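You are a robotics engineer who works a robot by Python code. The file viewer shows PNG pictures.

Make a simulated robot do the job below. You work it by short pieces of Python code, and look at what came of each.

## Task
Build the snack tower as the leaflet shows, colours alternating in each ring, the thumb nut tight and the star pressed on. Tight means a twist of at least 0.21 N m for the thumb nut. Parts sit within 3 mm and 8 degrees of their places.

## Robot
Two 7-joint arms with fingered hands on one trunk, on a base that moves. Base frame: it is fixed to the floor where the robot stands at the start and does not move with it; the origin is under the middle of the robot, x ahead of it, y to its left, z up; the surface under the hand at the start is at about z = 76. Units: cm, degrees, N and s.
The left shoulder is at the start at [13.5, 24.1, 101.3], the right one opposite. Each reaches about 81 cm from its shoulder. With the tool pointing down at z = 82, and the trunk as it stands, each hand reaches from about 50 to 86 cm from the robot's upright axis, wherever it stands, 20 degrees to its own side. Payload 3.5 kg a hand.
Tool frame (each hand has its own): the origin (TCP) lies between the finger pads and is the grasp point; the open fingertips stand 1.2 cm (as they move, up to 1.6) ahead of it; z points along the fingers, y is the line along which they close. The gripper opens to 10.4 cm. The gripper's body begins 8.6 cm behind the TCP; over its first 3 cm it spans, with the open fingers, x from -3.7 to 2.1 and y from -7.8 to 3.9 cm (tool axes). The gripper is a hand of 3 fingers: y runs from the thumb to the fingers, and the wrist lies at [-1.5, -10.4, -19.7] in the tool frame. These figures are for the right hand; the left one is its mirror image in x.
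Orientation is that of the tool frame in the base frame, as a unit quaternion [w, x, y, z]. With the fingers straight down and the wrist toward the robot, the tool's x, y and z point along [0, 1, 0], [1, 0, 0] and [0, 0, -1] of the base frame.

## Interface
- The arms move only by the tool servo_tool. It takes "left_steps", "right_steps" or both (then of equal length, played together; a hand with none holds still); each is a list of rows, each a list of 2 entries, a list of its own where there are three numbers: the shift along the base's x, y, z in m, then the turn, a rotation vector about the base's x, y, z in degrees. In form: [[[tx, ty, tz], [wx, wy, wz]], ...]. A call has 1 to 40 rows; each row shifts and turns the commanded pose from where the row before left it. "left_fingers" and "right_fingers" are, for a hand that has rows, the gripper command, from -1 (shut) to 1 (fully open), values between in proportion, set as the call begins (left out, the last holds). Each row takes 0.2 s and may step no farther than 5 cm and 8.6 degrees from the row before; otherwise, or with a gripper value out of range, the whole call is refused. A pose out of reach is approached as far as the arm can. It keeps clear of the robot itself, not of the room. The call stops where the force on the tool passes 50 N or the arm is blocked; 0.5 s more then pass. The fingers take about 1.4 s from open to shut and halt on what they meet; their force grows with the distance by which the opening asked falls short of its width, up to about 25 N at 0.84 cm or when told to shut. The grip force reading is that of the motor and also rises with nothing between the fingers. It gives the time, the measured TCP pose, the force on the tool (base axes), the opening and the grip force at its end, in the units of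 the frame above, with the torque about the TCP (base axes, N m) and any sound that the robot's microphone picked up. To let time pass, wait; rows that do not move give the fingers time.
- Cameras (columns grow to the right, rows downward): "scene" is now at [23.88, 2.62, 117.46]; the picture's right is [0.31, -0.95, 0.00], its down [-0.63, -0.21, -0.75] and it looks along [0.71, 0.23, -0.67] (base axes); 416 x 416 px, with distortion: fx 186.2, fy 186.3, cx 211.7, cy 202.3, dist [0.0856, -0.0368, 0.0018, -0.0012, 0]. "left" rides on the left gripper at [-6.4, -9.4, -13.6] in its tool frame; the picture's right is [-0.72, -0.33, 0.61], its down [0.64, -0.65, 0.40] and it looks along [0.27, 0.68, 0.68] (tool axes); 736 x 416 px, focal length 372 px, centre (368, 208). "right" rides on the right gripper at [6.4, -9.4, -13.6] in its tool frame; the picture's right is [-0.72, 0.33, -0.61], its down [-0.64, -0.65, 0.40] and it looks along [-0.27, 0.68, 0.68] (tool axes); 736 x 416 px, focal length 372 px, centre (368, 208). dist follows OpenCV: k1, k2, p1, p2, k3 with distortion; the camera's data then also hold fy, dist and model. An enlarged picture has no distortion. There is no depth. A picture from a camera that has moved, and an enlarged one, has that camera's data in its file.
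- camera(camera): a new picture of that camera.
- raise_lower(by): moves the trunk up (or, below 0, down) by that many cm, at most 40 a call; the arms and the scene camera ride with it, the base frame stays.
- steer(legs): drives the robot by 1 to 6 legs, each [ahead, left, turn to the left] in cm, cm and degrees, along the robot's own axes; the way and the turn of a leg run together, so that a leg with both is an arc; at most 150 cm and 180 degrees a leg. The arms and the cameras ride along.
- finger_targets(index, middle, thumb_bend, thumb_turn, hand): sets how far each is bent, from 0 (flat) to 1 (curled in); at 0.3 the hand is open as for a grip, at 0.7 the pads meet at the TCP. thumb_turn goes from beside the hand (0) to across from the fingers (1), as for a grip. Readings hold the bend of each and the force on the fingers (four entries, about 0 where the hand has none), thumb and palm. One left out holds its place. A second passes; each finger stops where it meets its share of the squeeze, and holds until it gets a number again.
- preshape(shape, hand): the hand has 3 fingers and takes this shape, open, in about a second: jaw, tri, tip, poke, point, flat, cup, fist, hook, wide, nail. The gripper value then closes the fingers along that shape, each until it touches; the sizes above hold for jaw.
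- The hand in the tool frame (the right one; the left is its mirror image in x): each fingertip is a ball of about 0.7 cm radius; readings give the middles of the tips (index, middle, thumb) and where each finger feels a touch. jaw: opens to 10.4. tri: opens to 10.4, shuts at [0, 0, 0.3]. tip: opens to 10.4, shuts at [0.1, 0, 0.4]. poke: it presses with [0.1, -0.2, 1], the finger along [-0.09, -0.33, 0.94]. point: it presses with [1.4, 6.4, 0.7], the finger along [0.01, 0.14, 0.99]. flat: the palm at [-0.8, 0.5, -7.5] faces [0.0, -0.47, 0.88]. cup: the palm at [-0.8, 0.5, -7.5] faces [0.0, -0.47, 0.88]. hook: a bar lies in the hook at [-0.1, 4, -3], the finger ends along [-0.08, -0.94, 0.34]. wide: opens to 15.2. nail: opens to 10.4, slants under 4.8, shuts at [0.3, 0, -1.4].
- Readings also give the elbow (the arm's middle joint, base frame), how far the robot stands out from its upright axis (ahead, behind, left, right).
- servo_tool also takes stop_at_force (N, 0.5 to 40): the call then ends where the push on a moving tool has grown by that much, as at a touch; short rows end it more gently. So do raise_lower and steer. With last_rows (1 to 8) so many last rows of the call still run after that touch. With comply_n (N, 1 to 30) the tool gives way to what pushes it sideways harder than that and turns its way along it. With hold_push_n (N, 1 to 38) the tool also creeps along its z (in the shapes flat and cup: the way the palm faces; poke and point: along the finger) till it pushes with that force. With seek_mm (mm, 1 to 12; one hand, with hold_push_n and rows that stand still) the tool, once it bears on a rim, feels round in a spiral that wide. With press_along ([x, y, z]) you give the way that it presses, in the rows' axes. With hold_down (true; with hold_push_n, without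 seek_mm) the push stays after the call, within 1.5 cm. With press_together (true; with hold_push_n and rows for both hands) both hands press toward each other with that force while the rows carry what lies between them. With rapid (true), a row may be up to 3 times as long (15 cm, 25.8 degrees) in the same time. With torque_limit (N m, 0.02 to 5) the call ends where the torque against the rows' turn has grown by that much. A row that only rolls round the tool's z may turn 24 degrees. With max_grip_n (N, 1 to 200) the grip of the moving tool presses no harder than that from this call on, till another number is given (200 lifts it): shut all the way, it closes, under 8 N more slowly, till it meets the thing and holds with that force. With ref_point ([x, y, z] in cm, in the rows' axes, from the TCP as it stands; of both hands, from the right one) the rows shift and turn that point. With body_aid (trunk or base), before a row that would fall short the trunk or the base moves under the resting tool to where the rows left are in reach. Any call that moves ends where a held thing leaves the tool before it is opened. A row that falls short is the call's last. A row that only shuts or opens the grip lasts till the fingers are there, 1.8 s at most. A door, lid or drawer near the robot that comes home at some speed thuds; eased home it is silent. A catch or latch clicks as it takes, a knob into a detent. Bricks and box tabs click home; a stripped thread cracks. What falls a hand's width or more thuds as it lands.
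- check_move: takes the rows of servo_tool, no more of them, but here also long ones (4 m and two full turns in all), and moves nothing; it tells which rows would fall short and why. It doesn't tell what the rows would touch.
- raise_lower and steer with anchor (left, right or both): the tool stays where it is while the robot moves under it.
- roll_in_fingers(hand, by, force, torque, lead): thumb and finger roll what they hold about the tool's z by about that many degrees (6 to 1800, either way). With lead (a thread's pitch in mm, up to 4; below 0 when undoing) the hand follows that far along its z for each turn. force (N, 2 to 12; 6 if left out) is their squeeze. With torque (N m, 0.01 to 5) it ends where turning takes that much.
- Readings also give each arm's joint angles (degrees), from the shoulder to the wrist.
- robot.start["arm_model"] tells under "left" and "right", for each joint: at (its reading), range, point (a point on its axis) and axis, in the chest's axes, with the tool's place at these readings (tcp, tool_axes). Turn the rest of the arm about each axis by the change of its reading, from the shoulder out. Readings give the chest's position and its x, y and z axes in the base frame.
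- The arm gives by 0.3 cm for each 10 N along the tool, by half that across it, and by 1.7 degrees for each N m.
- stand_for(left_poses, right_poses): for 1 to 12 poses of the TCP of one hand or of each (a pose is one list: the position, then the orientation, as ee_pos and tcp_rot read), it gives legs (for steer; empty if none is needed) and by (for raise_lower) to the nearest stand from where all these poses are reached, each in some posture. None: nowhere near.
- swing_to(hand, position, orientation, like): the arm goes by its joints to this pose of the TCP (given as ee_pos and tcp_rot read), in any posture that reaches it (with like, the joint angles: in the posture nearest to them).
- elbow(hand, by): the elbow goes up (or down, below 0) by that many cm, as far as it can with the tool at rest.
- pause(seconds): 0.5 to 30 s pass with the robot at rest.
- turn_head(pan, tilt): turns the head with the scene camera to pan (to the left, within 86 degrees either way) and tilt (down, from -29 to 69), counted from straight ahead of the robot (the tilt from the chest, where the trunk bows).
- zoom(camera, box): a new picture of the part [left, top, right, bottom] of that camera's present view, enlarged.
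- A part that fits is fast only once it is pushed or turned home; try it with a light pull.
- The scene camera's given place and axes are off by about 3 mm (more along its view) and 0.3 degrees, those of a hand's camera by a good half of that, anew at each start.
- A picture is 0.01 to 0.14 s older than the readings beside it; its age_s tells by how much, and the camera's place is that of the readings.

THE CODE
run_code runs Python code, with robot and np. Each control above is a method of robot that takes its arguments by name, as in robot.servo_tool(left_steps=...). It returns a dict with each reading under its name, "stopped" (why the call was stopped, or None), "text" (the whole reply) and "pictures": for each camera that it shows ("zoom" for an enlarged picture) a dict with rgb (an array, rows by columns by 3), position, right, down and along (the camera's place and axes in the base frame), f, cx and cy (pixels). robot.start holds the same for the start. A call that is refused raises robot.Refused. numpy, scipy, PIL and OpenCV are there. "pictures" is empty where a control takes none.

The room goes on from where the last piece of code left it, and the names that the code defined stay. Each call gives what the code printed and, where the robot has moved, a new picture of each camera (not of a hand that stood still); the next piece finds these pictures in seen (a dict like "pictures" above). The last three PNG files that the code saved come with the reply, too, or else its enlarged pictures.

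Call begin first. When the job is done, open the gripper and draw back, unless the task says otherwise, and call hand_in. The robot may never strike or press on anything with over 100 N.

Request:
begin()

```text
The code runs in /workdir/runs/start0.
time_s: 0.0
left_ee_pos: [33.44, 43.36, 104.89]
left_tcp_rot: [0.0, 0.708, 0.707, 0.001]
left_force: [0.3, 0.1, 0.6]
left_ft_torque: [0.01, 0.01, 0.01]
left_finger_gap: 10.34
left_gripper_force: 0.1
left_shape: jaw
left_bend: [0.3, 0.3, 0.3, 0.97]
left_finger forces: [0.0, 0.0, 0.0, 0.0, 0.1, 0.1]
left_fingertips: [[-0.62, 5.89, 0.31], [1.05, 5.91, 0.39], [0.02, -5.88, 0.15]]
left_joint angles: [-21.1, 81.9, 106.2, 123.2, 105.5, -115.2, 28.4]
left_elbow: [12.08, 54.56, 100.62]
right_ee_pos: [46.86, 5.93, 109.2]
right_tcp_rot: [0.0, 0.707, 0.707, 0.0]
right_force: [0.1, -0.4, 1.0]
right_ft_torque: [0.0, -0.04, -0.02]
right_finger_gap: 10.36
right_gripper_force: 0.1
right_shape: jaw
right_bend: [0.3, 0.3, 0.3, 0.97]
right_finger forces: [0.0, 0.1, 0.0, 0.0, 0.1, 0.0]
right_fingertips: [[0.57, 5.8, 0.27], [-1.05, 5.9, 0.36], [-0.02, -5.88, 0.18]]
right_joint angles: [140.3, -0.3, -67.8, 87.6, -96.9, 111.9, -94.5]
right_elbow: [38.95, -21.1, 118.04]
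trunk travel left (down, up): [-11.4, 64.0]
robot x, y, heading: [0.05, -0.17, 0.1]
stands out: [54.5, 24.0, 60.6, 30.1]
chest position: [11.52, -0.1, 102.08]
chest axes: [[0.9467, 0.0, -0.3222], [0.0, 1.0, 0.0], [0.3222, 0.0, 0.9467]]
head pan, tilt: [18.3, 41.8]
at 0 s; pictures: scene, right, left
```

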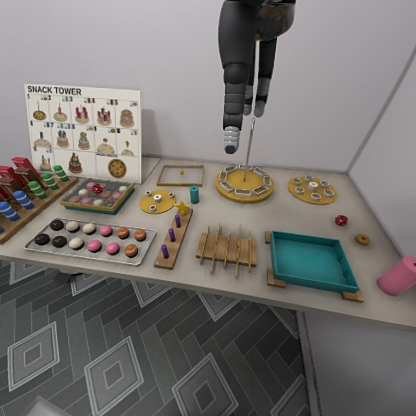

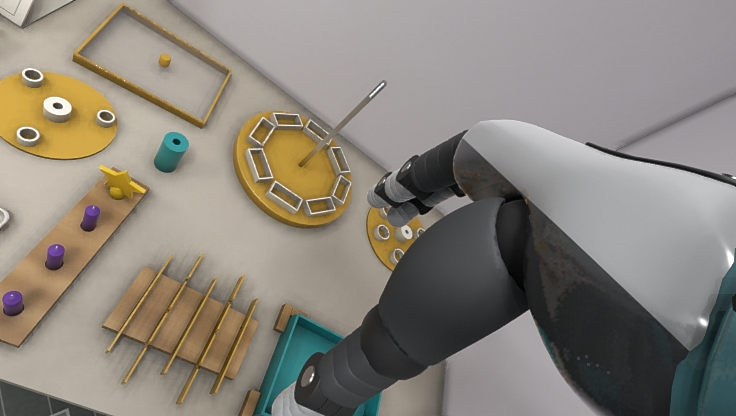

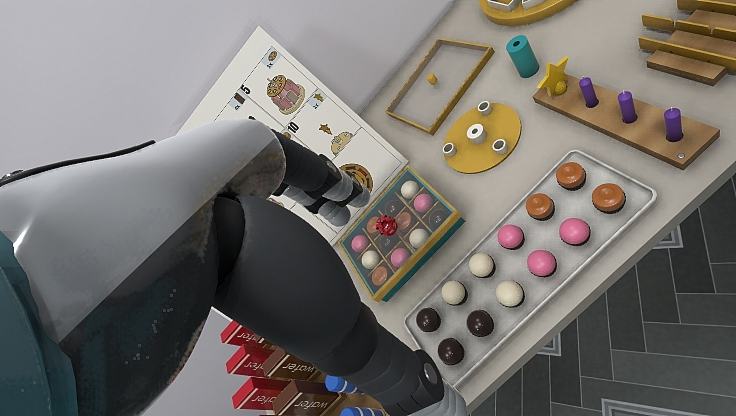

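```python
from PIL import Image
import json
print(robot.start.keys())
r=robot.zoom(camera="scene", box=[15,75,150,190])
print(r['text'])
p=r['pictures']['zoom']
print(p['rgb'].shape,{k:v for k,v in p.items() if k!='rgb'})
print(robot.start['arm_model'])
```

```text
dict_keys(['stopped', 'text', 'time_s', 'left_ee_pos', 'left_tcp_rot', 'left_force', 'left_ft_torque', 'left_finger_gap', 'left_gripper_force', 'left_shape', 'left_bend', 'left_finger forces', 'left_fingertips', 'left_joint angles', 'left_elbow', 'right_ee_pos', 'right_tcp_rot', 'right_force', 'right_ft_torque', 'right_finger_gap', 'right_gripper_force', 'right_shape', 'right_bend', 'right_finger forces', 'right_fingertips', 'right_joint angles', 'right_elbow', 'trunk travel left (down, up)', 'robot x, y, heading', 'stands out', 'chest position', 'chest axes', 'head pan, tilt', 'pictures', 'arm_model'])
3.25 times; it has an f, cx and cy of its own
(416, 416, 3) {'position': array([ 23.88,   2.62, 117.46]), 'right': array([ 0.3138, -0.9495,  0.    ]), 'down': array([-0.6326, -0.2091, -0.7457]), 'along': array([ 0.708 ,  0.234 , -0.6663]), 'f': 604.8, 'cx': 609.4, 'cy': 427.7, 'age_s': 0.098}
{'left': {'at': [-21.09, 81.95, 106.22, 123.23, 105.48, -115.17, 28.39], 'range': [[-66.0, 170.0], [-23.0, 147.0], [-147.0, 147.0], [2.0, 144.0], [-164.0, 164.0], [-115.0, 115.0], [-172.0, 172.0]], 'point': [[2.0, 17.35, 0.0], [2.0, 24.05, 0.0], [1.54, 33.01, -1.18], [0.71, 54.3, -1.1], [1.58, 53.06, 8.13], [3.39, 44.92, 25.13], [7.94, 44.91, 22.03]], 'axis': [[0.0, -1.0, 0.0], [0.933, 0.0, -0.3599], [0.0504, -0.9901, 0.1307], [0.9954, 0.0391, -0.0875], [-0.0958, 0.4301, -0.8977], [-0.2682, -0.8797, -0.3928], [-0.8268, 0.0009, 0.5624]], 'slides': [False, False, False, False, False, False, False], 'tcp': [19.63, 43.39, 9.82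], 'tool_axes': [[0.0008, 1.0, -0.0004], [0.9468, -0.0007, 0.3219], [0.3219, -0.0007, -0.9468]]}, 'right': {'at': [140.31, -0.35, -67.76, 87.58, -96.89, 111.9, -94.49], 'range': [[-66.0, 170.0], [-23.0, 147.0], [-147.0, 147.0], [2.0, 144.0], [-164.0, 164.0], [-115.0, 115.0], [-172.0, 172.0]], 'point': [[2.0, -17.35, 0.0], [2.0, -24.05, 0.0], [7.78, -24.0, 6.96], [20.41, -21.21, 23.89], [19.9, -13.07, 28.47], [14.83, 4.45, 33.58], [19.38, 4.45, 30.49]], 'axis': [[0.0, -1.0, 0.0], [0.7695, 0.0, -0.6386], [0.6386, 0.006, 0.7695], [-0.7108, -0.3785, 0.5929], [-0.2676, 0.925, 0.2697], [-0.5605, 0.0783, -0.8244], [0.827, -0.0001, -0.5622]], 'slides': [False, False, False, False, False, False, False], 'tcp': [31.08, 5.95, 18.27], 'tool_axes': [[0.0001, 1.0, 0.0], [0.9467, -0.0001, 0.3221], [0.3221, -0.0001, -0.9467]]}}
at 0 s; pictures: 002_zoom.png
```

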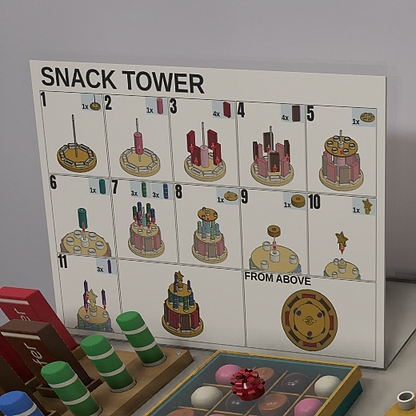

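```python
def zoom(cam, box):
    r=robot.zoom(camera=cam, box=list(box))
    return r['pictures']['zoom']
def save(img,name,scale=1):
    im=Image.fromarray(np.asarray(img).astype(np.uint8))
    if scale!=1: im=im.resize((int(im.width*scale),int(im.height*scale)),Image.LANCZOS)
    im.save(name)
def montage(ps,name,scale=1,cols=None):
    ims=[p['rgb'] if isinstance(p,dict) else p for p in ps]
    cols=cols or len(ims)
    h=max(i.shape[0] for i in ims); w=max(i.shape[1] for i in ims)
    rows=(len(ims)+cols-1)//cols
    M=np.zeros((rows*h,cols*w,3),np.uint8)
    for k,i in enumerate(ims):
        M[(k//cols)*h:(k//cols)*h+i.shape[0],(k%cols)*w:(k%cols)*w+i.shape[1]]=i
    save(M,name,scale)
a=[zoom('scene',b) for b in ([22,88,86,152],[80,88,144,152],[22,125,86,189],[80,125,144,189])]
montage(a,'a.png',1.7,2)
a=[zoom('scene',b) for b in ([0,140,110,250],[110,140,220,250],[205,105,335,235],[286,180,416,310])]
montage(a,'b.png',1.7,2)
```

```text
at 0 s; pictures: a.png, b.png
```

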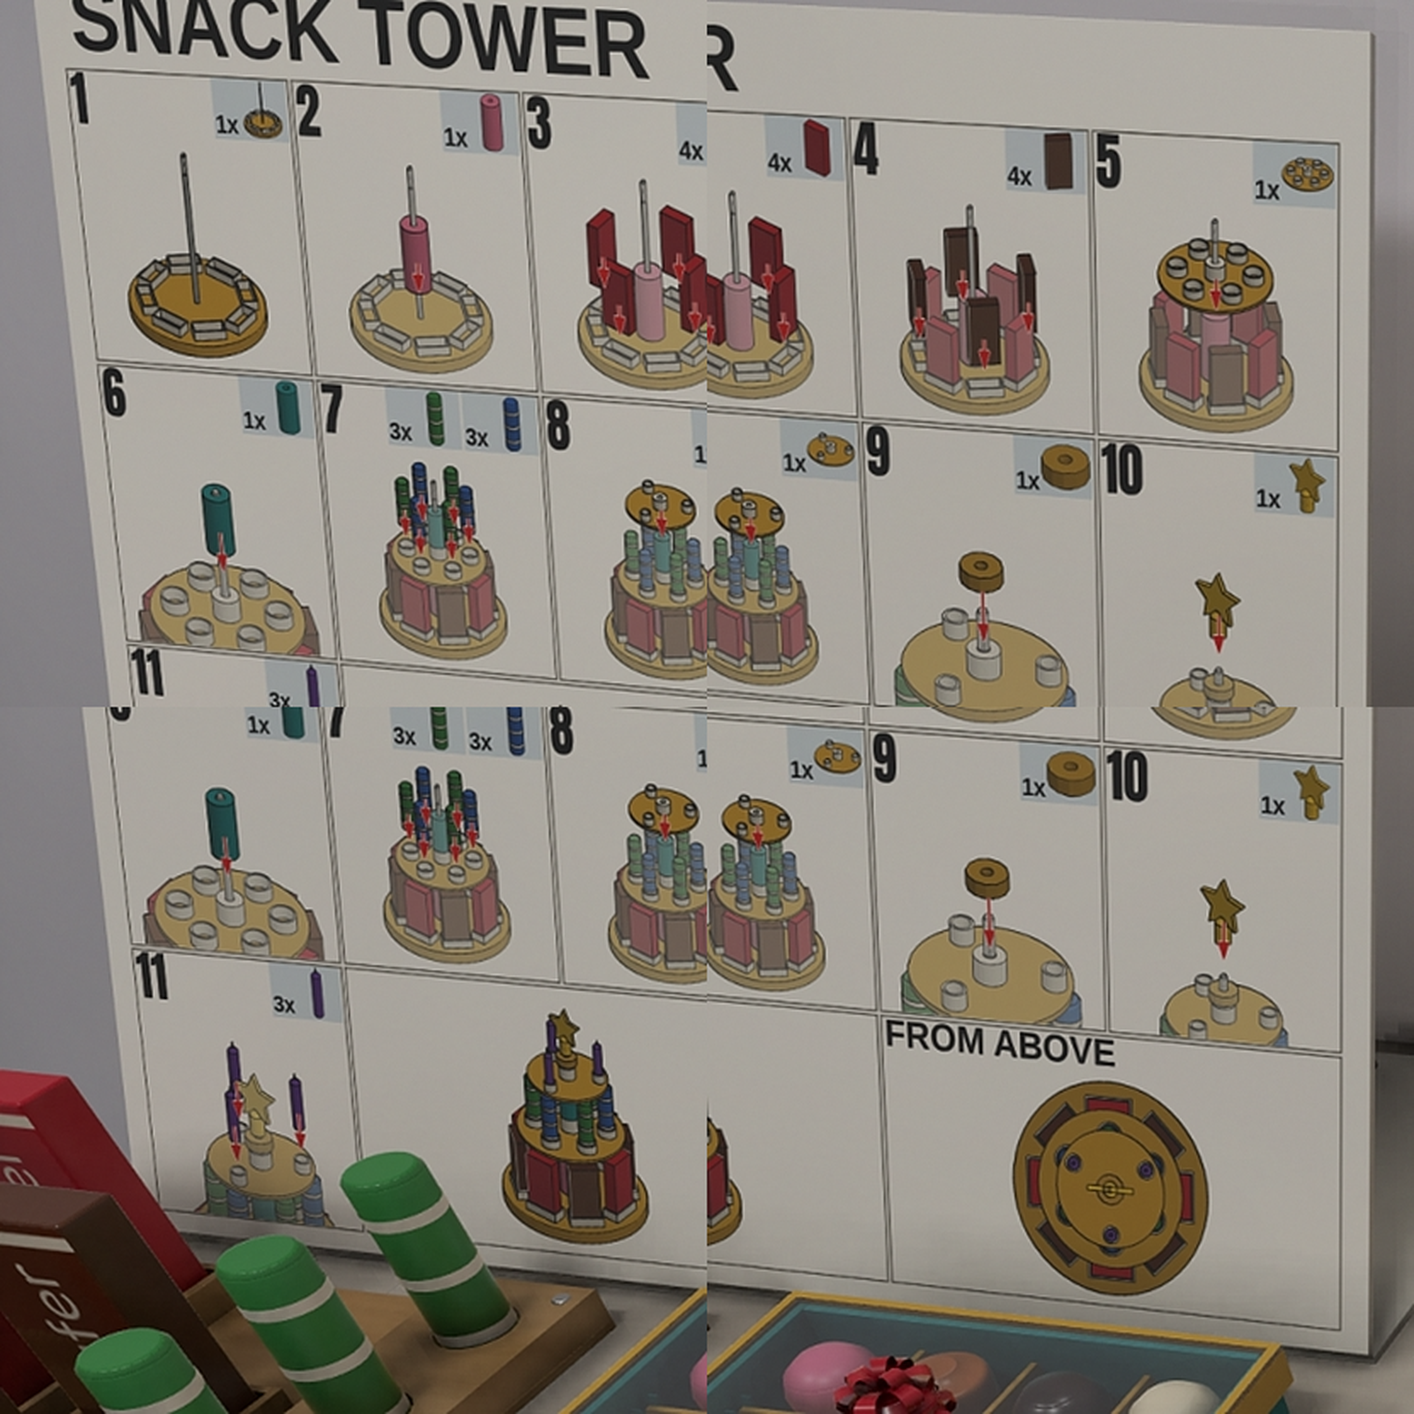

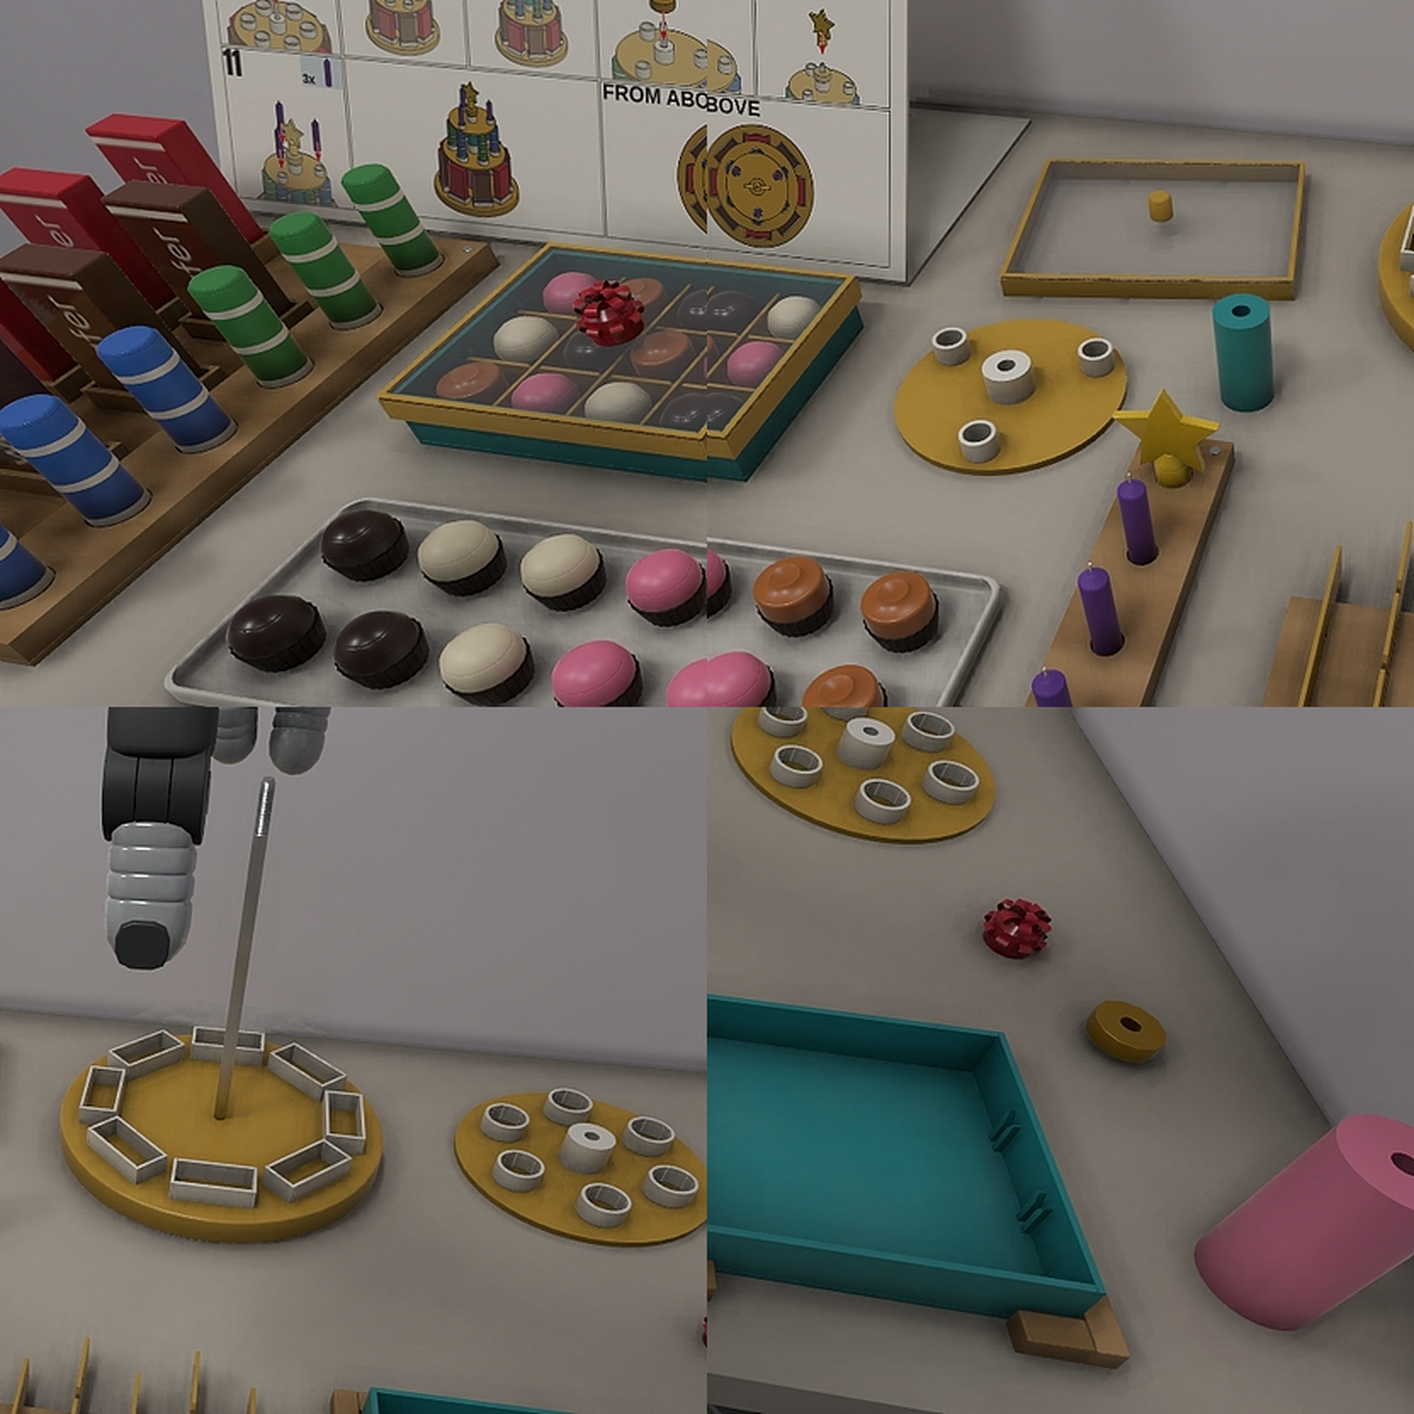

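```python
import cv2
from scipy.spatial.transform import Rotation as Rot
np.set_printoptions(precision=2,suppress=True,linewidth=160)
def ray(p,u,v):
    if 'dist' in p and p['dist'] is not None and np.any(p['dist']):
        K=np.array([[p['f'],0,p['cx']],[0,p.get('fy',p['f']),p['cy']],[0,0,1.]])
        x,y=cv2.undistortPoints(np.array([[[u,v]]],float),K,np.array(p['dist'],float))[0,0]
    else:
        x,y=(u-p['cx'])/p['f'],(v-p['cy'])/p.get('fy',p['f'])
    d=np.array(p['along'])+x*np.array(p['right'])+y*np.array(p['down'])
    return np.array(p['position'],float),d/np.linalg.norm(d)
def onz(p,u,v,z):
    o,d=ray(p,u,v); return o+d*(z-o[2])/d[2]
def proj(p,X):
    X=np.atleast_2d(np.array(X,float))-np.array(p['position'])
    c=np.stack([X@p['right'],X@p['down'],X@p['along']],1)
    if 'dist' in p and p['dist'] is not None and np.any(p['dist']):
        K=np.array([[p['f'],0,p['cx']],[0,p.get('fy',p['f']),p['cy']],[0,0,1.]])
        return cv2.projectPoints(c,np.zeros(3),np.zeros(3),K,np.array(p['dist'],float))[0][:,0]
    return np.stack([p['cx']+p['f']*c[:,0]/c[:,2],p['cy']+p.get('fy',p['f'])*c[:,1]/c[:,2]],1)
def tri(obs):
    A=np.zeros((3,3));b=np.zeros(3);rs=[]
    for p,u,v in obs:
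        o,d=ray(p,u,v);M=np.eye(3)-np.outer(d,d);A+=M;b+=M@o;rs.append((o,M))
    X=np.linalg.solve(A,b)
    return X,[float(np.linalg.norm(M@(X-o))) for o,M in rs]
S0=robot.start['pictures']
for k,v in S0.items(): print(k,{a:b for a,b in v.items() if a!='rgb'})
s=S0['scene']
for n,(u,v,z) in dict(base=(245,181,77.5),plate6=(312,188,76),plate3=(157,202,76),teal=(194,202,76),pink=(390,286,76),nut=(362,240,76),edge1=(0,258,76),edge2=(416,332,76),back1=(160,158,76),back2=(348,173,76),cand=(166,258,77),star=(182,213,77),green=(63,181,77)).items(): print(n,onz(s,u,v,z))
print(tri([(s,254,117),(S0['right'],384,83)]), tri([(s,245,181),(S0['right'],302,164)]))
robot.turn_head(pan=55,tilt=40); pl=robot.camera(camera='scene')['pictures']['scene']
robot.turn_head(pan=-25,tilt=40); pr=robot.camera(camera='scene')['pictures']['scene']
montage([pl,pr],'a.png',2)
```

```text
scene {'position': array([ 23.88,   2.62, 117.46]), 'right': array([ 0.31, -0.95,  0.  ]), 'down': array([-0.63, -0.21, -0.75]), 'along': array([ 0.71,  0.23, -0.67]), 'f': 186.2, 'cx': 211.7, 'cy': 202.3, 'fy': 186.3, 'dist': array([ 0.09, -0.04,  0.  , -0.  ,  0.  ]), 'model': 'radial', 'age_s': 0.098}
right {'position': array([ 37.57,  12.38, 122.76]), 'right': array([ 0.33, -0.72,  0.61]), 'down': array([-0.65, -0.64, -0.4 ]), 'along': array([ 0.68, -0.27, -0.68]), 'f': 372.0, 'cx': 368.0, 'cy': 208.0, 'age_s': 0.079}
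left {'position': array([ 23.86,  36.97, 118.53]), 'right': array([-0.33, -0.72, -0.61]), 'down': array([-0.65,  0.64, -0.4 ]), 'along': array([ 0.68,  0.27, -0.68]), 'f': 372.0, 'cx': 368.0, 'cy': 208.0, 'age_s': 0.075}
base [81.37  8.7  77.5 ]
plate6 [ 86.55 -14.51  76.  ]
plate3 [62.39 34.48 76.  ]
teal [66.22 22.85 76.  ]
pink [ 54.41 -27.85  76.  ]
nut [ 66.3  -25.26  76.  ]
edge1 [32.94 59.33 76.  ]
edge2 [ 45.95 -29.66  76.  ]
back1 [89.02 48.59 76.  ]
back2 [101.05 -27.99  76.  ]
cand [44.22 20.98 77.  ]
star [59.37 23.91 77.  ]
green [61.14 70.98 77.  ]
(array([ 76.86,   8.6 , 100.82]), [0.2618746331731568, 0.26187463317316134]) (array([79.21,  8.51, 78.97]), [0.0373057611462456, 0.03730576114623021])
at 3 s; pictures: scene, a.png
```

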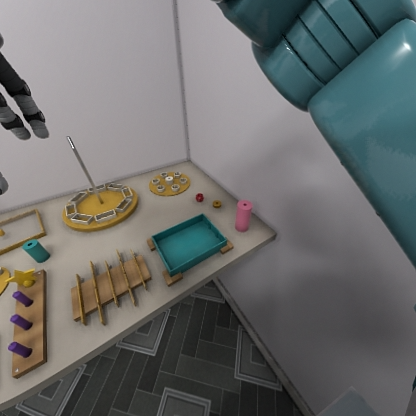

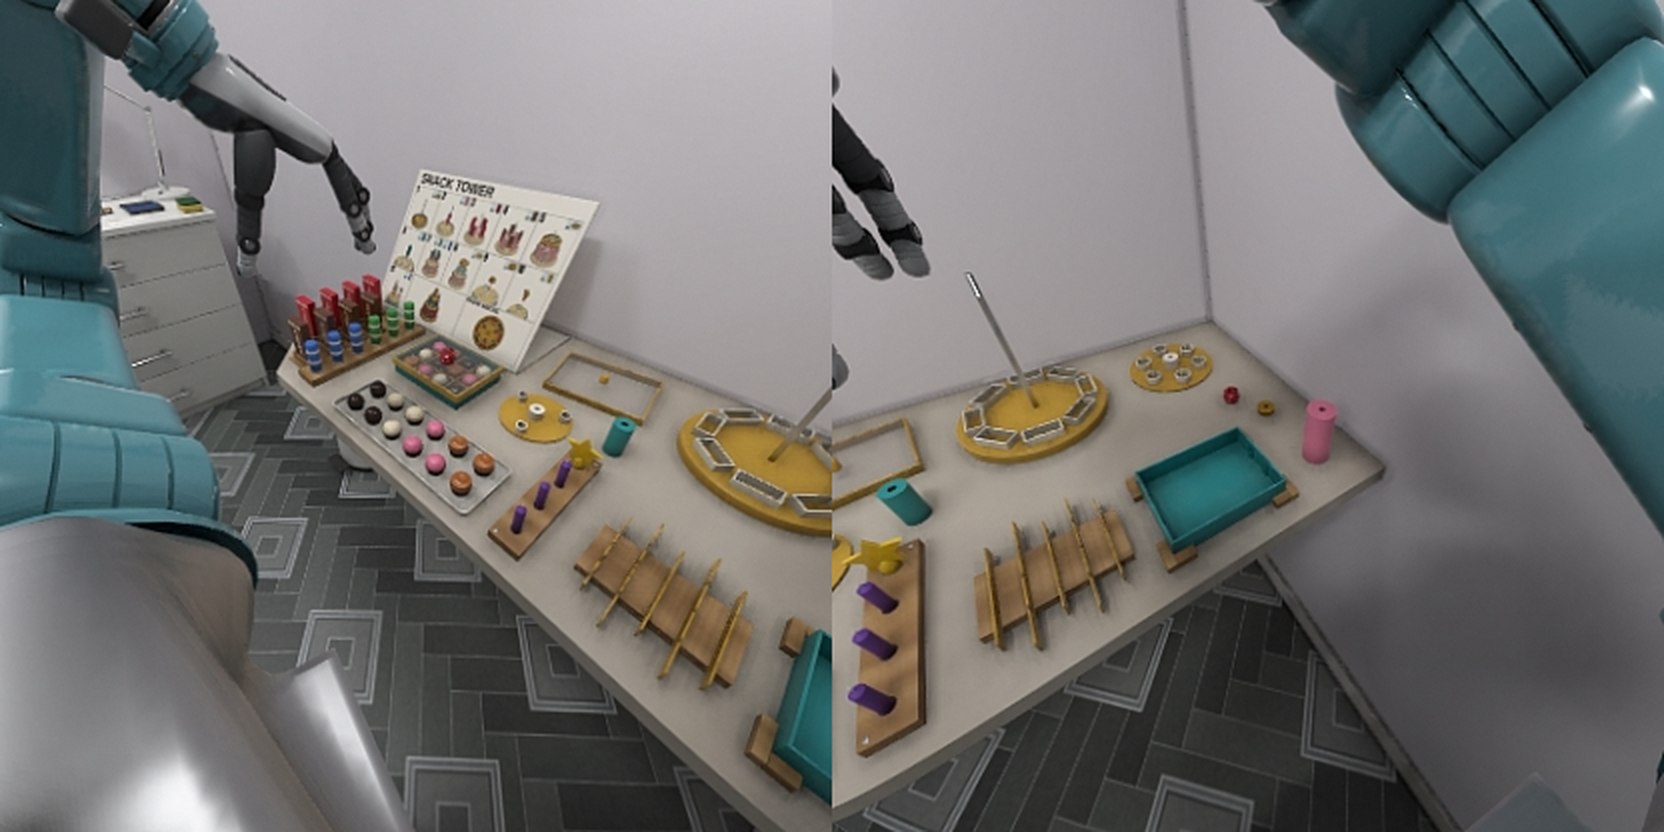

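```python
for n,(u,v) in dict(c1=(275.5,234),c2=(189,161),pink=(242.5,227)).items(): print(n,onz(pr,u,v,76))
print('left corner',onz(pl,139,186,76), onz(pl,148,168,76))
Z={}
Z['pink']=zoom('scene',[210,175,280,245]); Z['p6']=zoom('scene',[135,150,205,220]); Z['base1']=zoom('scene',[50,130,155,235])
robot.turn_head(pan=65,tilt=35); pl2=robot.camera(camera='scene')['pictures']['scene']
c=proj(pl2,[48,77,80])[0];print(c)
Z['rack']=zoom('scene',[c[0]-42,c[1]-42,c[0]+42,c[1]+42])
montage([Z['pink'],Z['p6'],Z['base1']],'a.png',1.5)
save(Z['rack']['rgb'],'b.png',3)
```

```text
c1 [ 48.08 -35.13  76.  ]
c2 [100.36 -27.5   76.  ]
pink [ 54.27 -28.    76.  ]
left corner [31.99 71.48 76.  ] [39.74 82.75 76.  ]
[204.03 176.92]
at 5 s; pictures: scene, a.png, b.png
```

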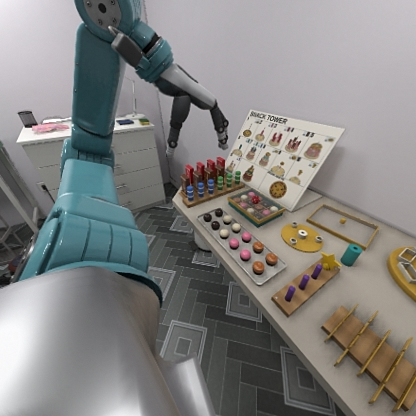

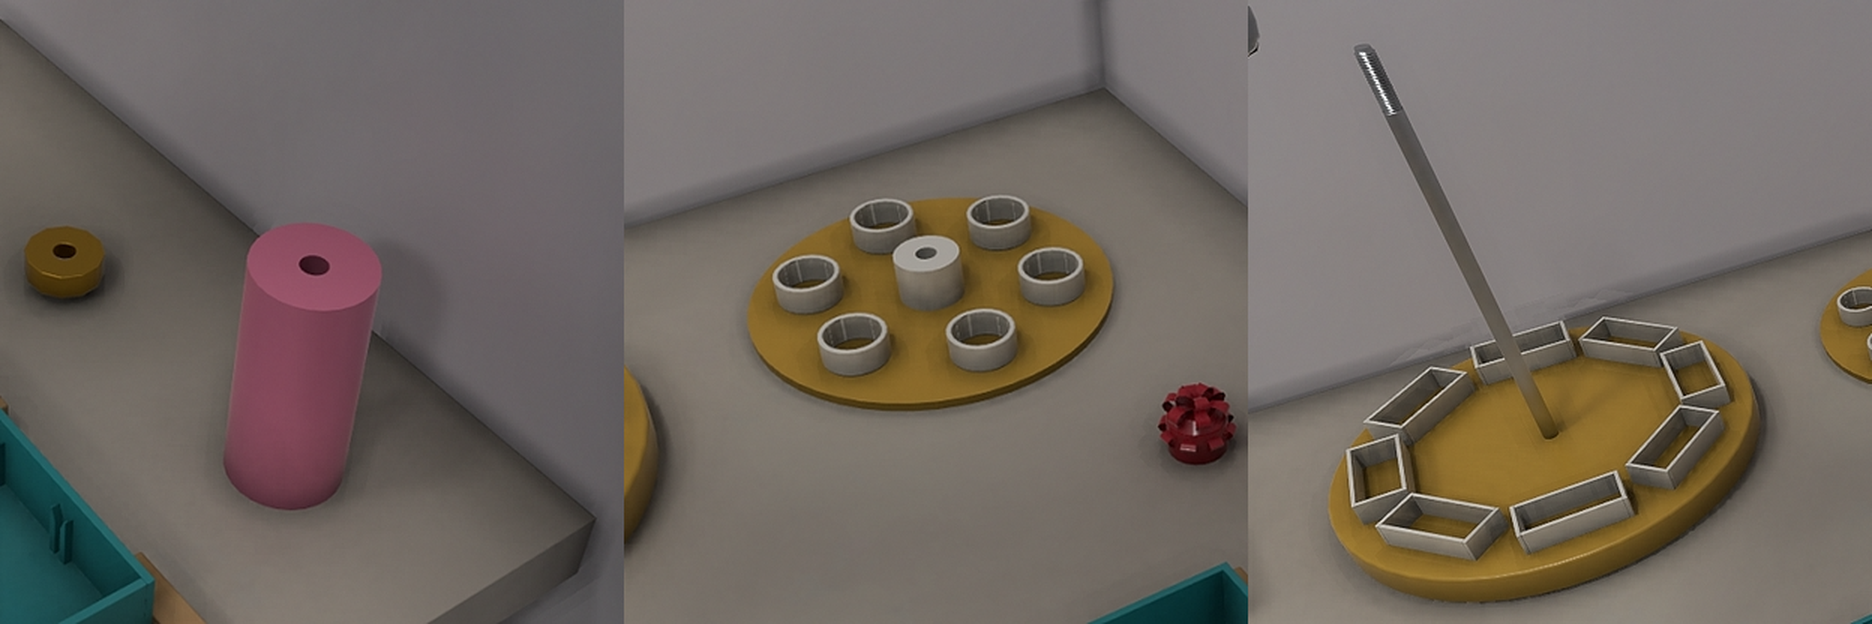

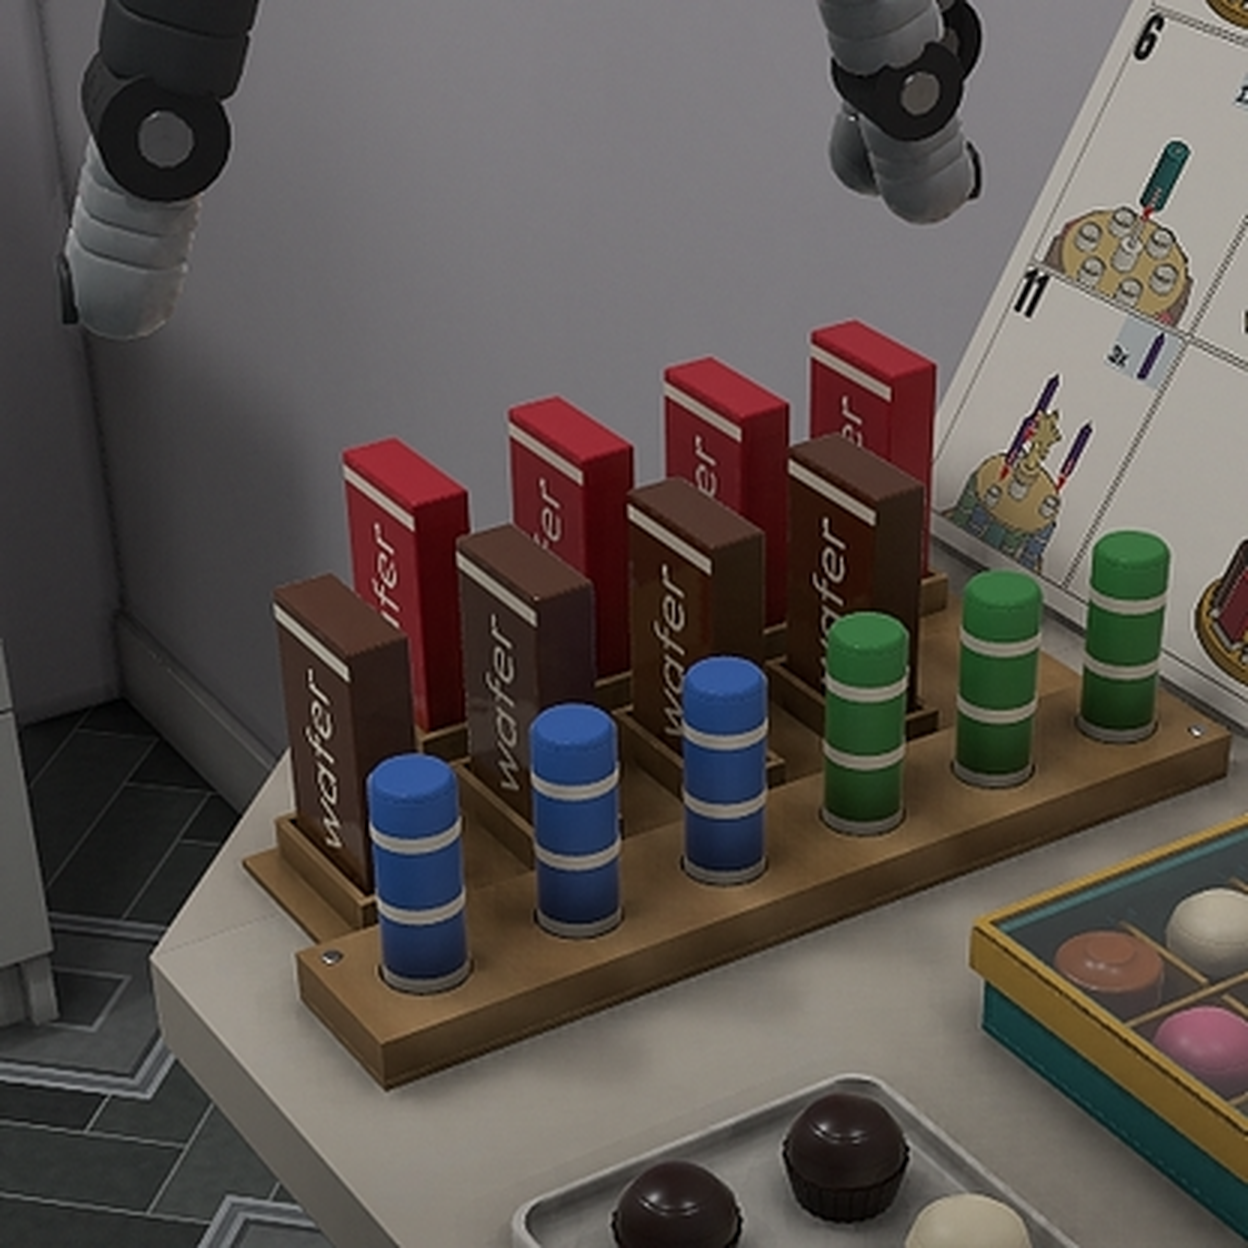

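```python
AM=robot.start['arm_model']
def q2R(q): return Rot.from_quat([q[1],q[2],q[3],q[0]]).as_matrix()
def R2q(R):
    q=Rot.from_matrix(R).as_quat(); return [float(q[3]),float(q[0]),float(q[1]),float(q[2])]
def rv(axis,deg): 
    a=np.array(axis,float); return Rot.from_rotvec(a/np.linalg.norm(a)*np.radians(deg)).as_matrix()
Rz=lambda d: rv([0,0,1],d)
R0=np.array([[0,1,0],[1,0,0],[0,0,-1.]]).T
def Rdown(yaw,roll=0,pitch=0): return Rz(yaw)@R0@rv([0,1,0],roll)@rv([1,0,0],pitch)
def fk_chest(h,q):
    m=AM[h];R=np.eye(3);t=np.zeros(3);pts=[];axs=[]
    for i in range(7):
        p=np.array(m['point'][i]);a=np.array(m['axis'][i]);a=a/np.linalg.norm(a)
        pts.append(R@p+t);axs.append(R@a)
        Ri=rv(a,q[i]-m['at'][i]); t=t+R@(p-Ri@p); R=R@Ri
    return R@np.array(m['tcp'])+t, R@np.array(m['tool_axes']).T, np.array(pts),np.array(axs)
ST=dict(robot.start)
def upd(r):
    for k,v in r.items():
        if k not in('pictures',): ST[k]=v
    return r
def chest(): return np.array(ST['chest position']),np.array(ST['chest axes']).T
def fk(h,q=None,ch=None):
    q=ST[h+'_joint angles'] if q is None else q
    c,C=ch or chest(); p,R,pts,ax=fk_chest(h,q)
    return C@p+c,C@R,pts@C.T+c
def ik(h,P,R,q0,ch=None,w=0.0,it=60,margin=3):
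    c,C=ch or chest(); P=C.T@(np.array(P)-c); R=C.T@R
    rg=np.array(AM[h]['range']); q=np.clip(np.array(q0,float),rg[:,0]+margin,rg[:,1]-margin)
    for k in range(it):
        p,Rc,pts,ax=fk_chest(h,q)
        e=np.r_[P-p,20*Rot.from_matrix(R@Rc.T).as_rotvec()]
        if np.linalg.norm(e)<0.02: break
        J=np.vstack([np.cross(ax,p-pts).T,20*ax.T])
        free=np.ones(7,bool)
        for _ in range(3):
            Jf=J*free
            dq=Jf.T@np.linalg.solve(Jf@Jf.T+4*np.eye(6),e)
            bad=((q<=rg[:,0]+margin+1e-6)&(dq<0))|((q>=rg[:,1]-margin-1e-6)&(dq>0))
            if not bad.any(): break
            free&=~bad
        dq=np.degrees(dq); dq*=min(1,15/max(np.abs(dq).max(),1e-9))
        q=np.clip(q+dq,rg[:,0]+margin,rg[:,1]-margin)
    return q,float(np.linalg.norm(e))
def pose(h): return np.array(ST[h+'_ee_pos'],float),q2R(ST[h+'_tcp_rot'])
for h in('left','right'):
    p,R,pts=fk(h);print(h,p,pose(h)[0]);print(pts)
r=upd(robot.turn_head(pan=45,tilt=30)); print(r['text'])
p=robot.camera(camera='scene')['pictures']['scene']
c=proj(p,onz(S0['scene'],117,169,82))[0];print(c)
a=zoom('scene',[c[0]-25,c[1]-25,c[0]+25,c[1]+25]); b=zoom('left',[260,40,400,215])
montage([a,b],'a.png',1.7)
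```

```text
left [ 33.25  43.31 105.03] [ 33.44  43.36 104.89]
[[ 13.41  17.25 101.44]
 [ 13.41  23.95 101.44]
 [ 12.59  32.91 100.46]
 [ 11.82  54.2  100.79]
 [ 15.62  52.97 109.25]
 [ 22.83  44.86 124.76]
 [ 26.13  44.84 120.36]]
right [ 46.86   5.81 109.35] [ 46.86   5.93 109.2 ]
[[ 13.41 -17.45 101.44]
 [ 13.41 -24.15 101.44]
 [ 21.13 -24.11 106.16]
 [ 38.55 -21.34 118.12]
 [ 39.55 -13.19 122.61]
 [ 36.41   4.33 129.08]
 [ 39.72   4.33 124.69]]
time_s: 6.6
left_ee_pos: [33.44, 43.36, 104.89]
left_tcp_rot: [0.0, 0.708, 0.707, 0.001]
left_force: [0.0, -0.1, 0.3]
left_ft_torque: [-0.01, -0.02, -0.04]
left_finger_gap: 10.34
left_gripper_force: 0.0
left_shape: jaw
left_bend: [0.3, 0.3, 0.3, 0.97]
left_finger forces: [0.0, 0.0, 0.0, 0.0, 0.0, 0.0]
left_fingertips: [[-0.62, 5.89, 0.31], [1.05, 5.91, 0.39], [0.02, -5.88, 0.15]]
left_joint angles: [-21.1, 81.9, 106.2, 123.2, 105.5, -115.2, 28.4]
left_elbow: [12.08, 54.56, 100.62]
right_ee_pos: [46.86, 5.93, 109.2]
right_tcp_rot: [0.0, 0.707, 0.707, 0.0]
right_force: [0.1, 0.4, -0.1]
right_ft_torque: [0.01, -0.01, 0.03]
right_finger_gap: 10.36
right_gripper_force: 0.1
right_shape: jaw
right_bend: [0.3, 0.3, 0.3, 0.97]
right_finger forces: [0.1, 0.0, 0.0, 0.0, 0.0, 0.0]
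right_fingertips: [[0.57, 5.8, 0.27], [-1.05, 5.9, 0.36], [-0.02, -5.88, 0.18]]
right_joint angles: [140.3, -0.3, -67.8, 87.6, -96.9, 111.9, -94.5]
right_elbow: [38.95, -21.1, 118.04]
trunk travel left (down, up): [-11.4, 64.0]
robot x, y, heading: [0.05, -0.17, 0.1]
stands out: [54.5, 24.0, 60.6, 30.1]
chest position: [11.52, -0.1, 102.08]
chest axes: [[0.9467, 0.0, -0.3222], [0.0, 1.0, 0.0], [0.3222, 0.0, 0.9467]]
head pan, tilt: [45.0, 30.0]
[211.71 202.74]
at 7 s; pictures: scene
```

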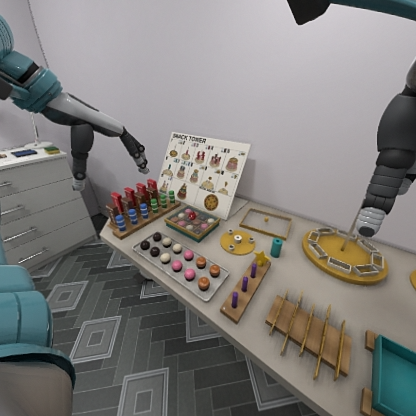

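View /workdir/runs/start0/a.png

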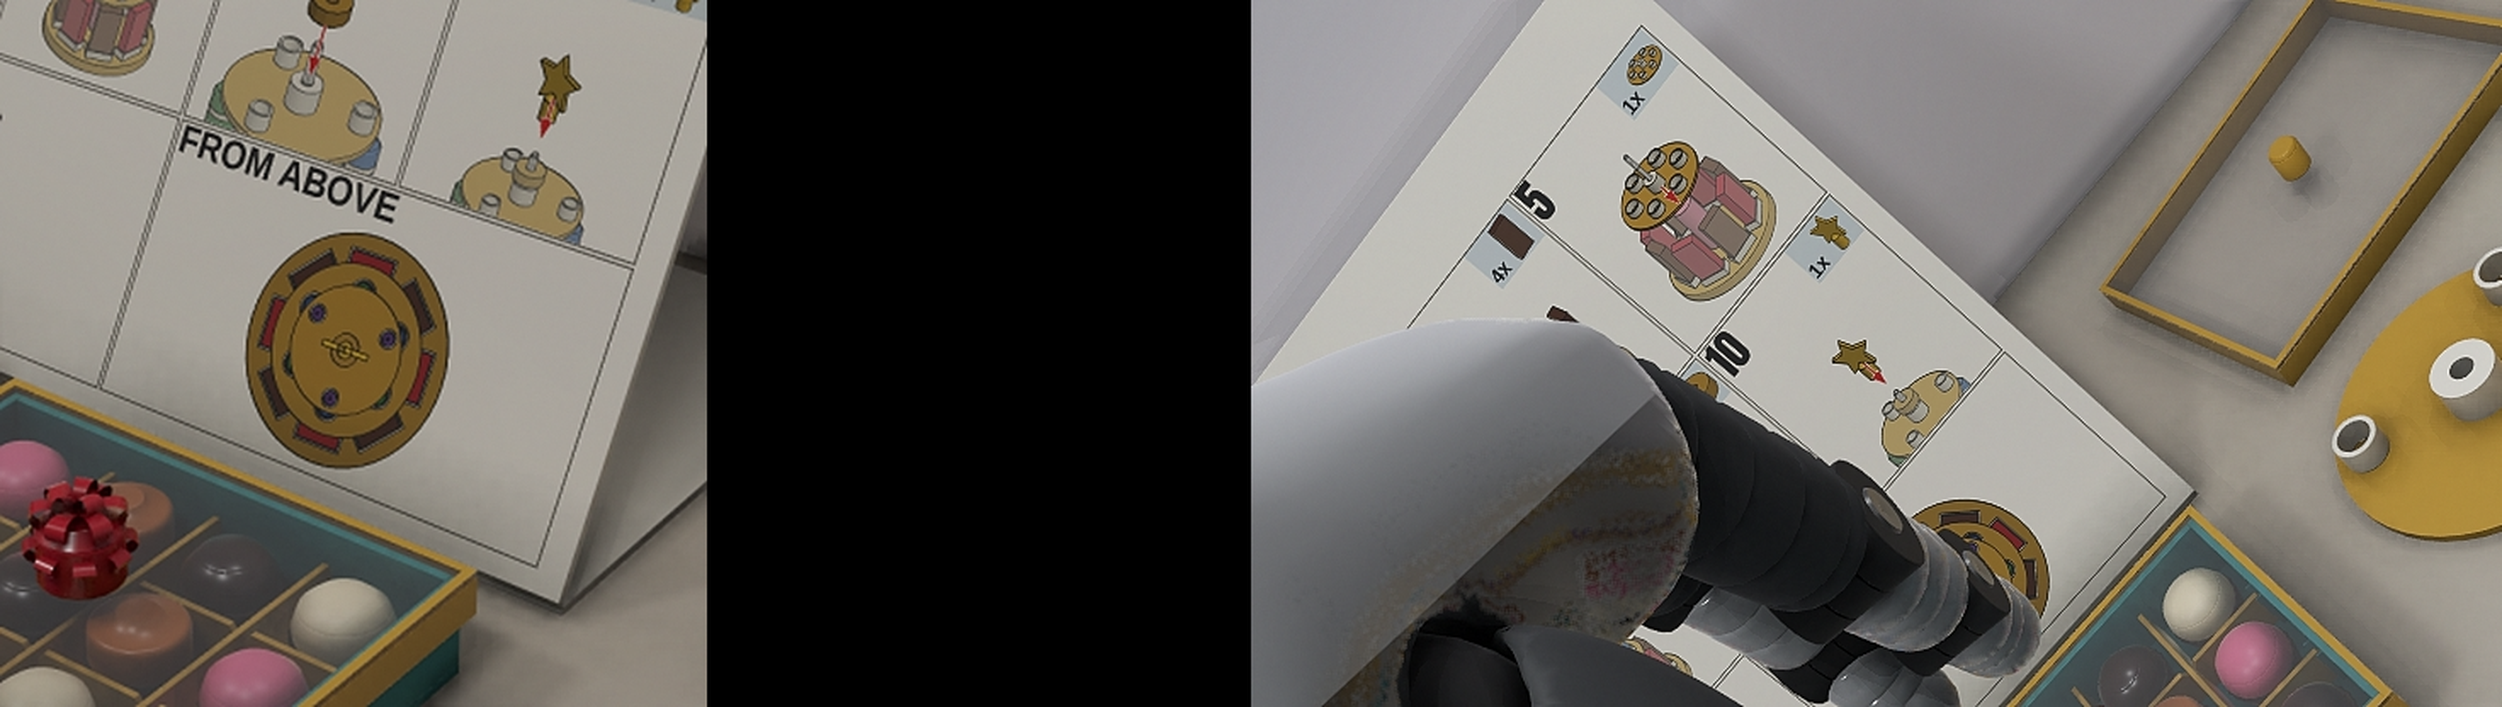

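```python
NF=[0]
def fn():
    NF[0]+=1; return 'v%03d.png'%NF[0]
def show(ps,scale=1,cols=None):
    if not isinstance(ps,list): ps=[ps]
    montage(ps,fn(),scale,cols)
def cam(c): return robot.camera(camera=c)['pictures'][c]
ps=[]
for pan,tilt in((0,69),(-75,55),(80,65)):
    upd(robot.turn_head(pan=pan,tilt=tilt)); ps.append(cam('scene'))
show(ps,1.3)
TH=8.3
def P7(p,R): return [float(x) for x in p]+R2q(R)
print(robot.stand_for(left_poses=[P7([78,16.5,86],Rdown(-82)),P7([70,8,86],Rdown(8)),P7([45,78,86],Rdown(8))])['text'])
print(robot.stand_for(right_poses=[P7([54.3,-28,84],Rdown(-10)),P7([78,8.5,111],Rdown(20)),P7([78,8.5,86],Rdown(20))])['text'])
```

```text
legs: [[22.5, 7.5, 0.0]]
by: 10.0
legs: [[15.0, 15.0, 0.0], [0.0, 0.0, 15.0]]
by: 0.0
at 13 s; pictures: scene, v001.png
```

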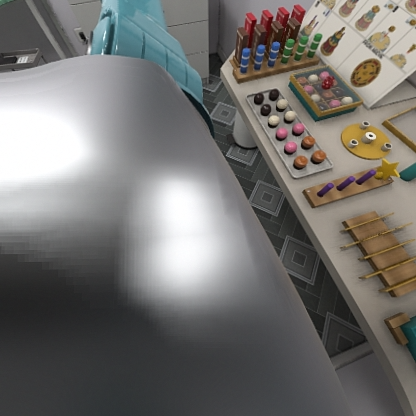

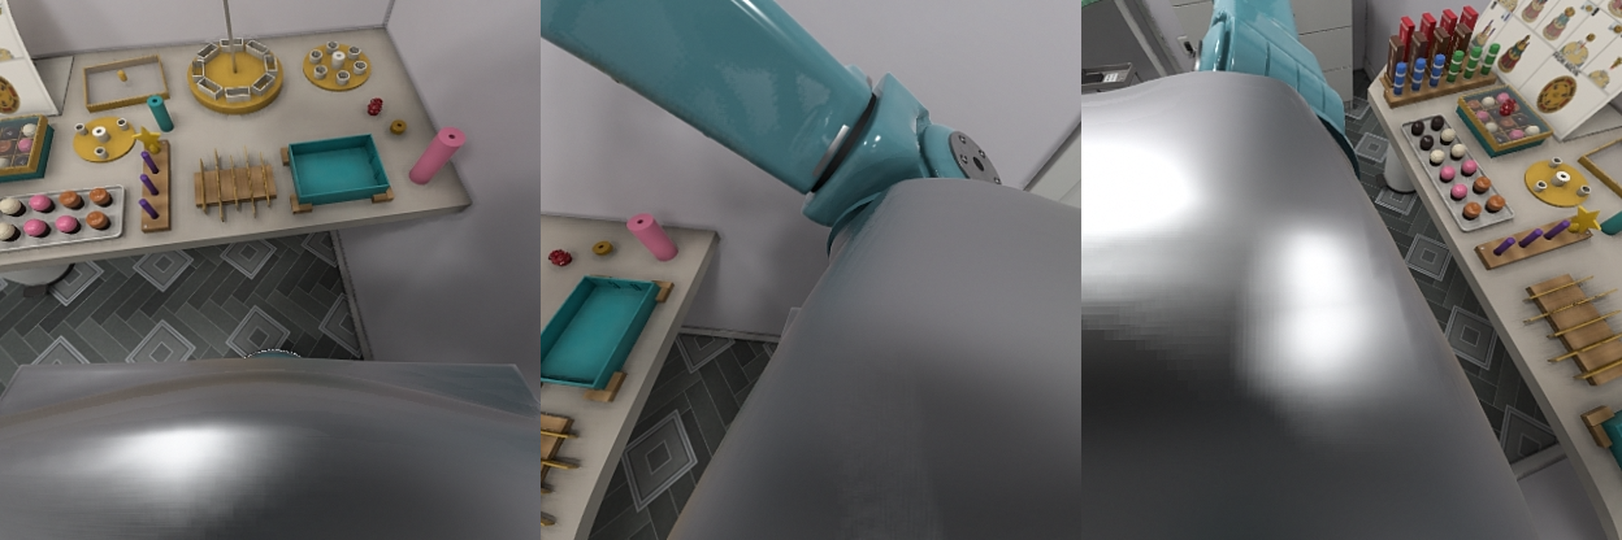

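```python
print('bin',onz(ps[0],30,215,0), 'wall floor',onz(ps[0],258,190,0),onz(ps[0],277,275,0))
def brief(r=None,h=None):
    r=r or ST
    if r.get('stopped'): print('STOPPED:',r['stopped'])
    for k in ([h] if h else ['left','right']):
        p,R=pose(k)
        print(k,'p',p,'rotv',Rot.from_matrix(R@R0.T).as_rotvec(degrees=True),'F',ST[k+'_force'],'T',ST[k+'_ft_torque'],'gap',ST[k+'_finger_gap'],'grip',ST[k+'_gripper_force'],'\n   q',ST[k+'_joint angles'],'elb',ST[k+'_elbow'])
def body(): print('t',ST['time_s'],'base',ST['robot x, y, heading'],'chest',ST['chest position'],ST['chest axes'][0],'trunk',ST['trunk travel left (down, up)'],'out',ST['stands out'])
upd(robot.turn_head(pan=10,tilt=45))
for k in range(2):
    r=upd(robot.raise_lower(by=10)); brief(r); body()
```

```text
bin [ 57.78 111.1   -0.  ] wall floor [ 74.94 -31.08   0.  ] [ 22.36 -36.67   0.  ]
left p [ 33.42  43.45 114.93] rotv [-0.08  0.24 -0.16] F [0.4, -0.4, 0.1] T [0.05, -0.02, 0.0] gap 10.34 grip 0.0 
   q [11.0, 84.9, 62.4, 120.0, 99.2, -113.1, 27.9] elb [10.83, 54.41, 111.3]
right p [ 46.99   5.82 119.05] rotv [-0.08  0.08 -0.16] F [-0.7, 0.2, -0.7] T [0.02, 0.03, 0.03] gap 10.36 grip 0.1 
   q [136.8, 0.9, -76.4, 80.7, -94.3, 103.1, -100.9] elb [34.05, -21.85, 129.16]
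t 16.4 base [0.05, -0.17, 0.1] chest [7.52, -0.01, 111.78] [0.9781, 0.0, -0.208] trunk [-21.4, 54.0] out [54.6, 24.0, 60.6, 29.9]
left p [ 33.36  43.39 124.8 ] rotv [ 0.    0.16 -0.16] F [-0.2, 0.5, 1.1] T [0.0, 0.03, 0.02] gap 10.34 grip 0.1 
   q [25.7, 87.1, 36.5, 117.1, 96.1, -107.7, 26.7] elb [8.19, 54.18, 122.63]
right p [ 47.08   6.04 129.17] rotv [-0.08  0.24 -0.16] F [-0.1, 0.5, -0.4] T [-0.02, -0.02, 0.0] gap 10.36 grip 0.0 
   q [131.8, -0.3, -80.3, 73.8, -94.4, 99.0, -106.4] elb [30.55, -21.1, 139.5]
t 18.2 base [0.06, -0.17, 0.1] chest [4.2, -0.01, 121.94] [0.993, -0.0001, -0.1178] trunk [-31.4, 44.0] out [54.7, 24.0, 60.6, 29.5]
at 18 s; pictures: scene, right, left
```

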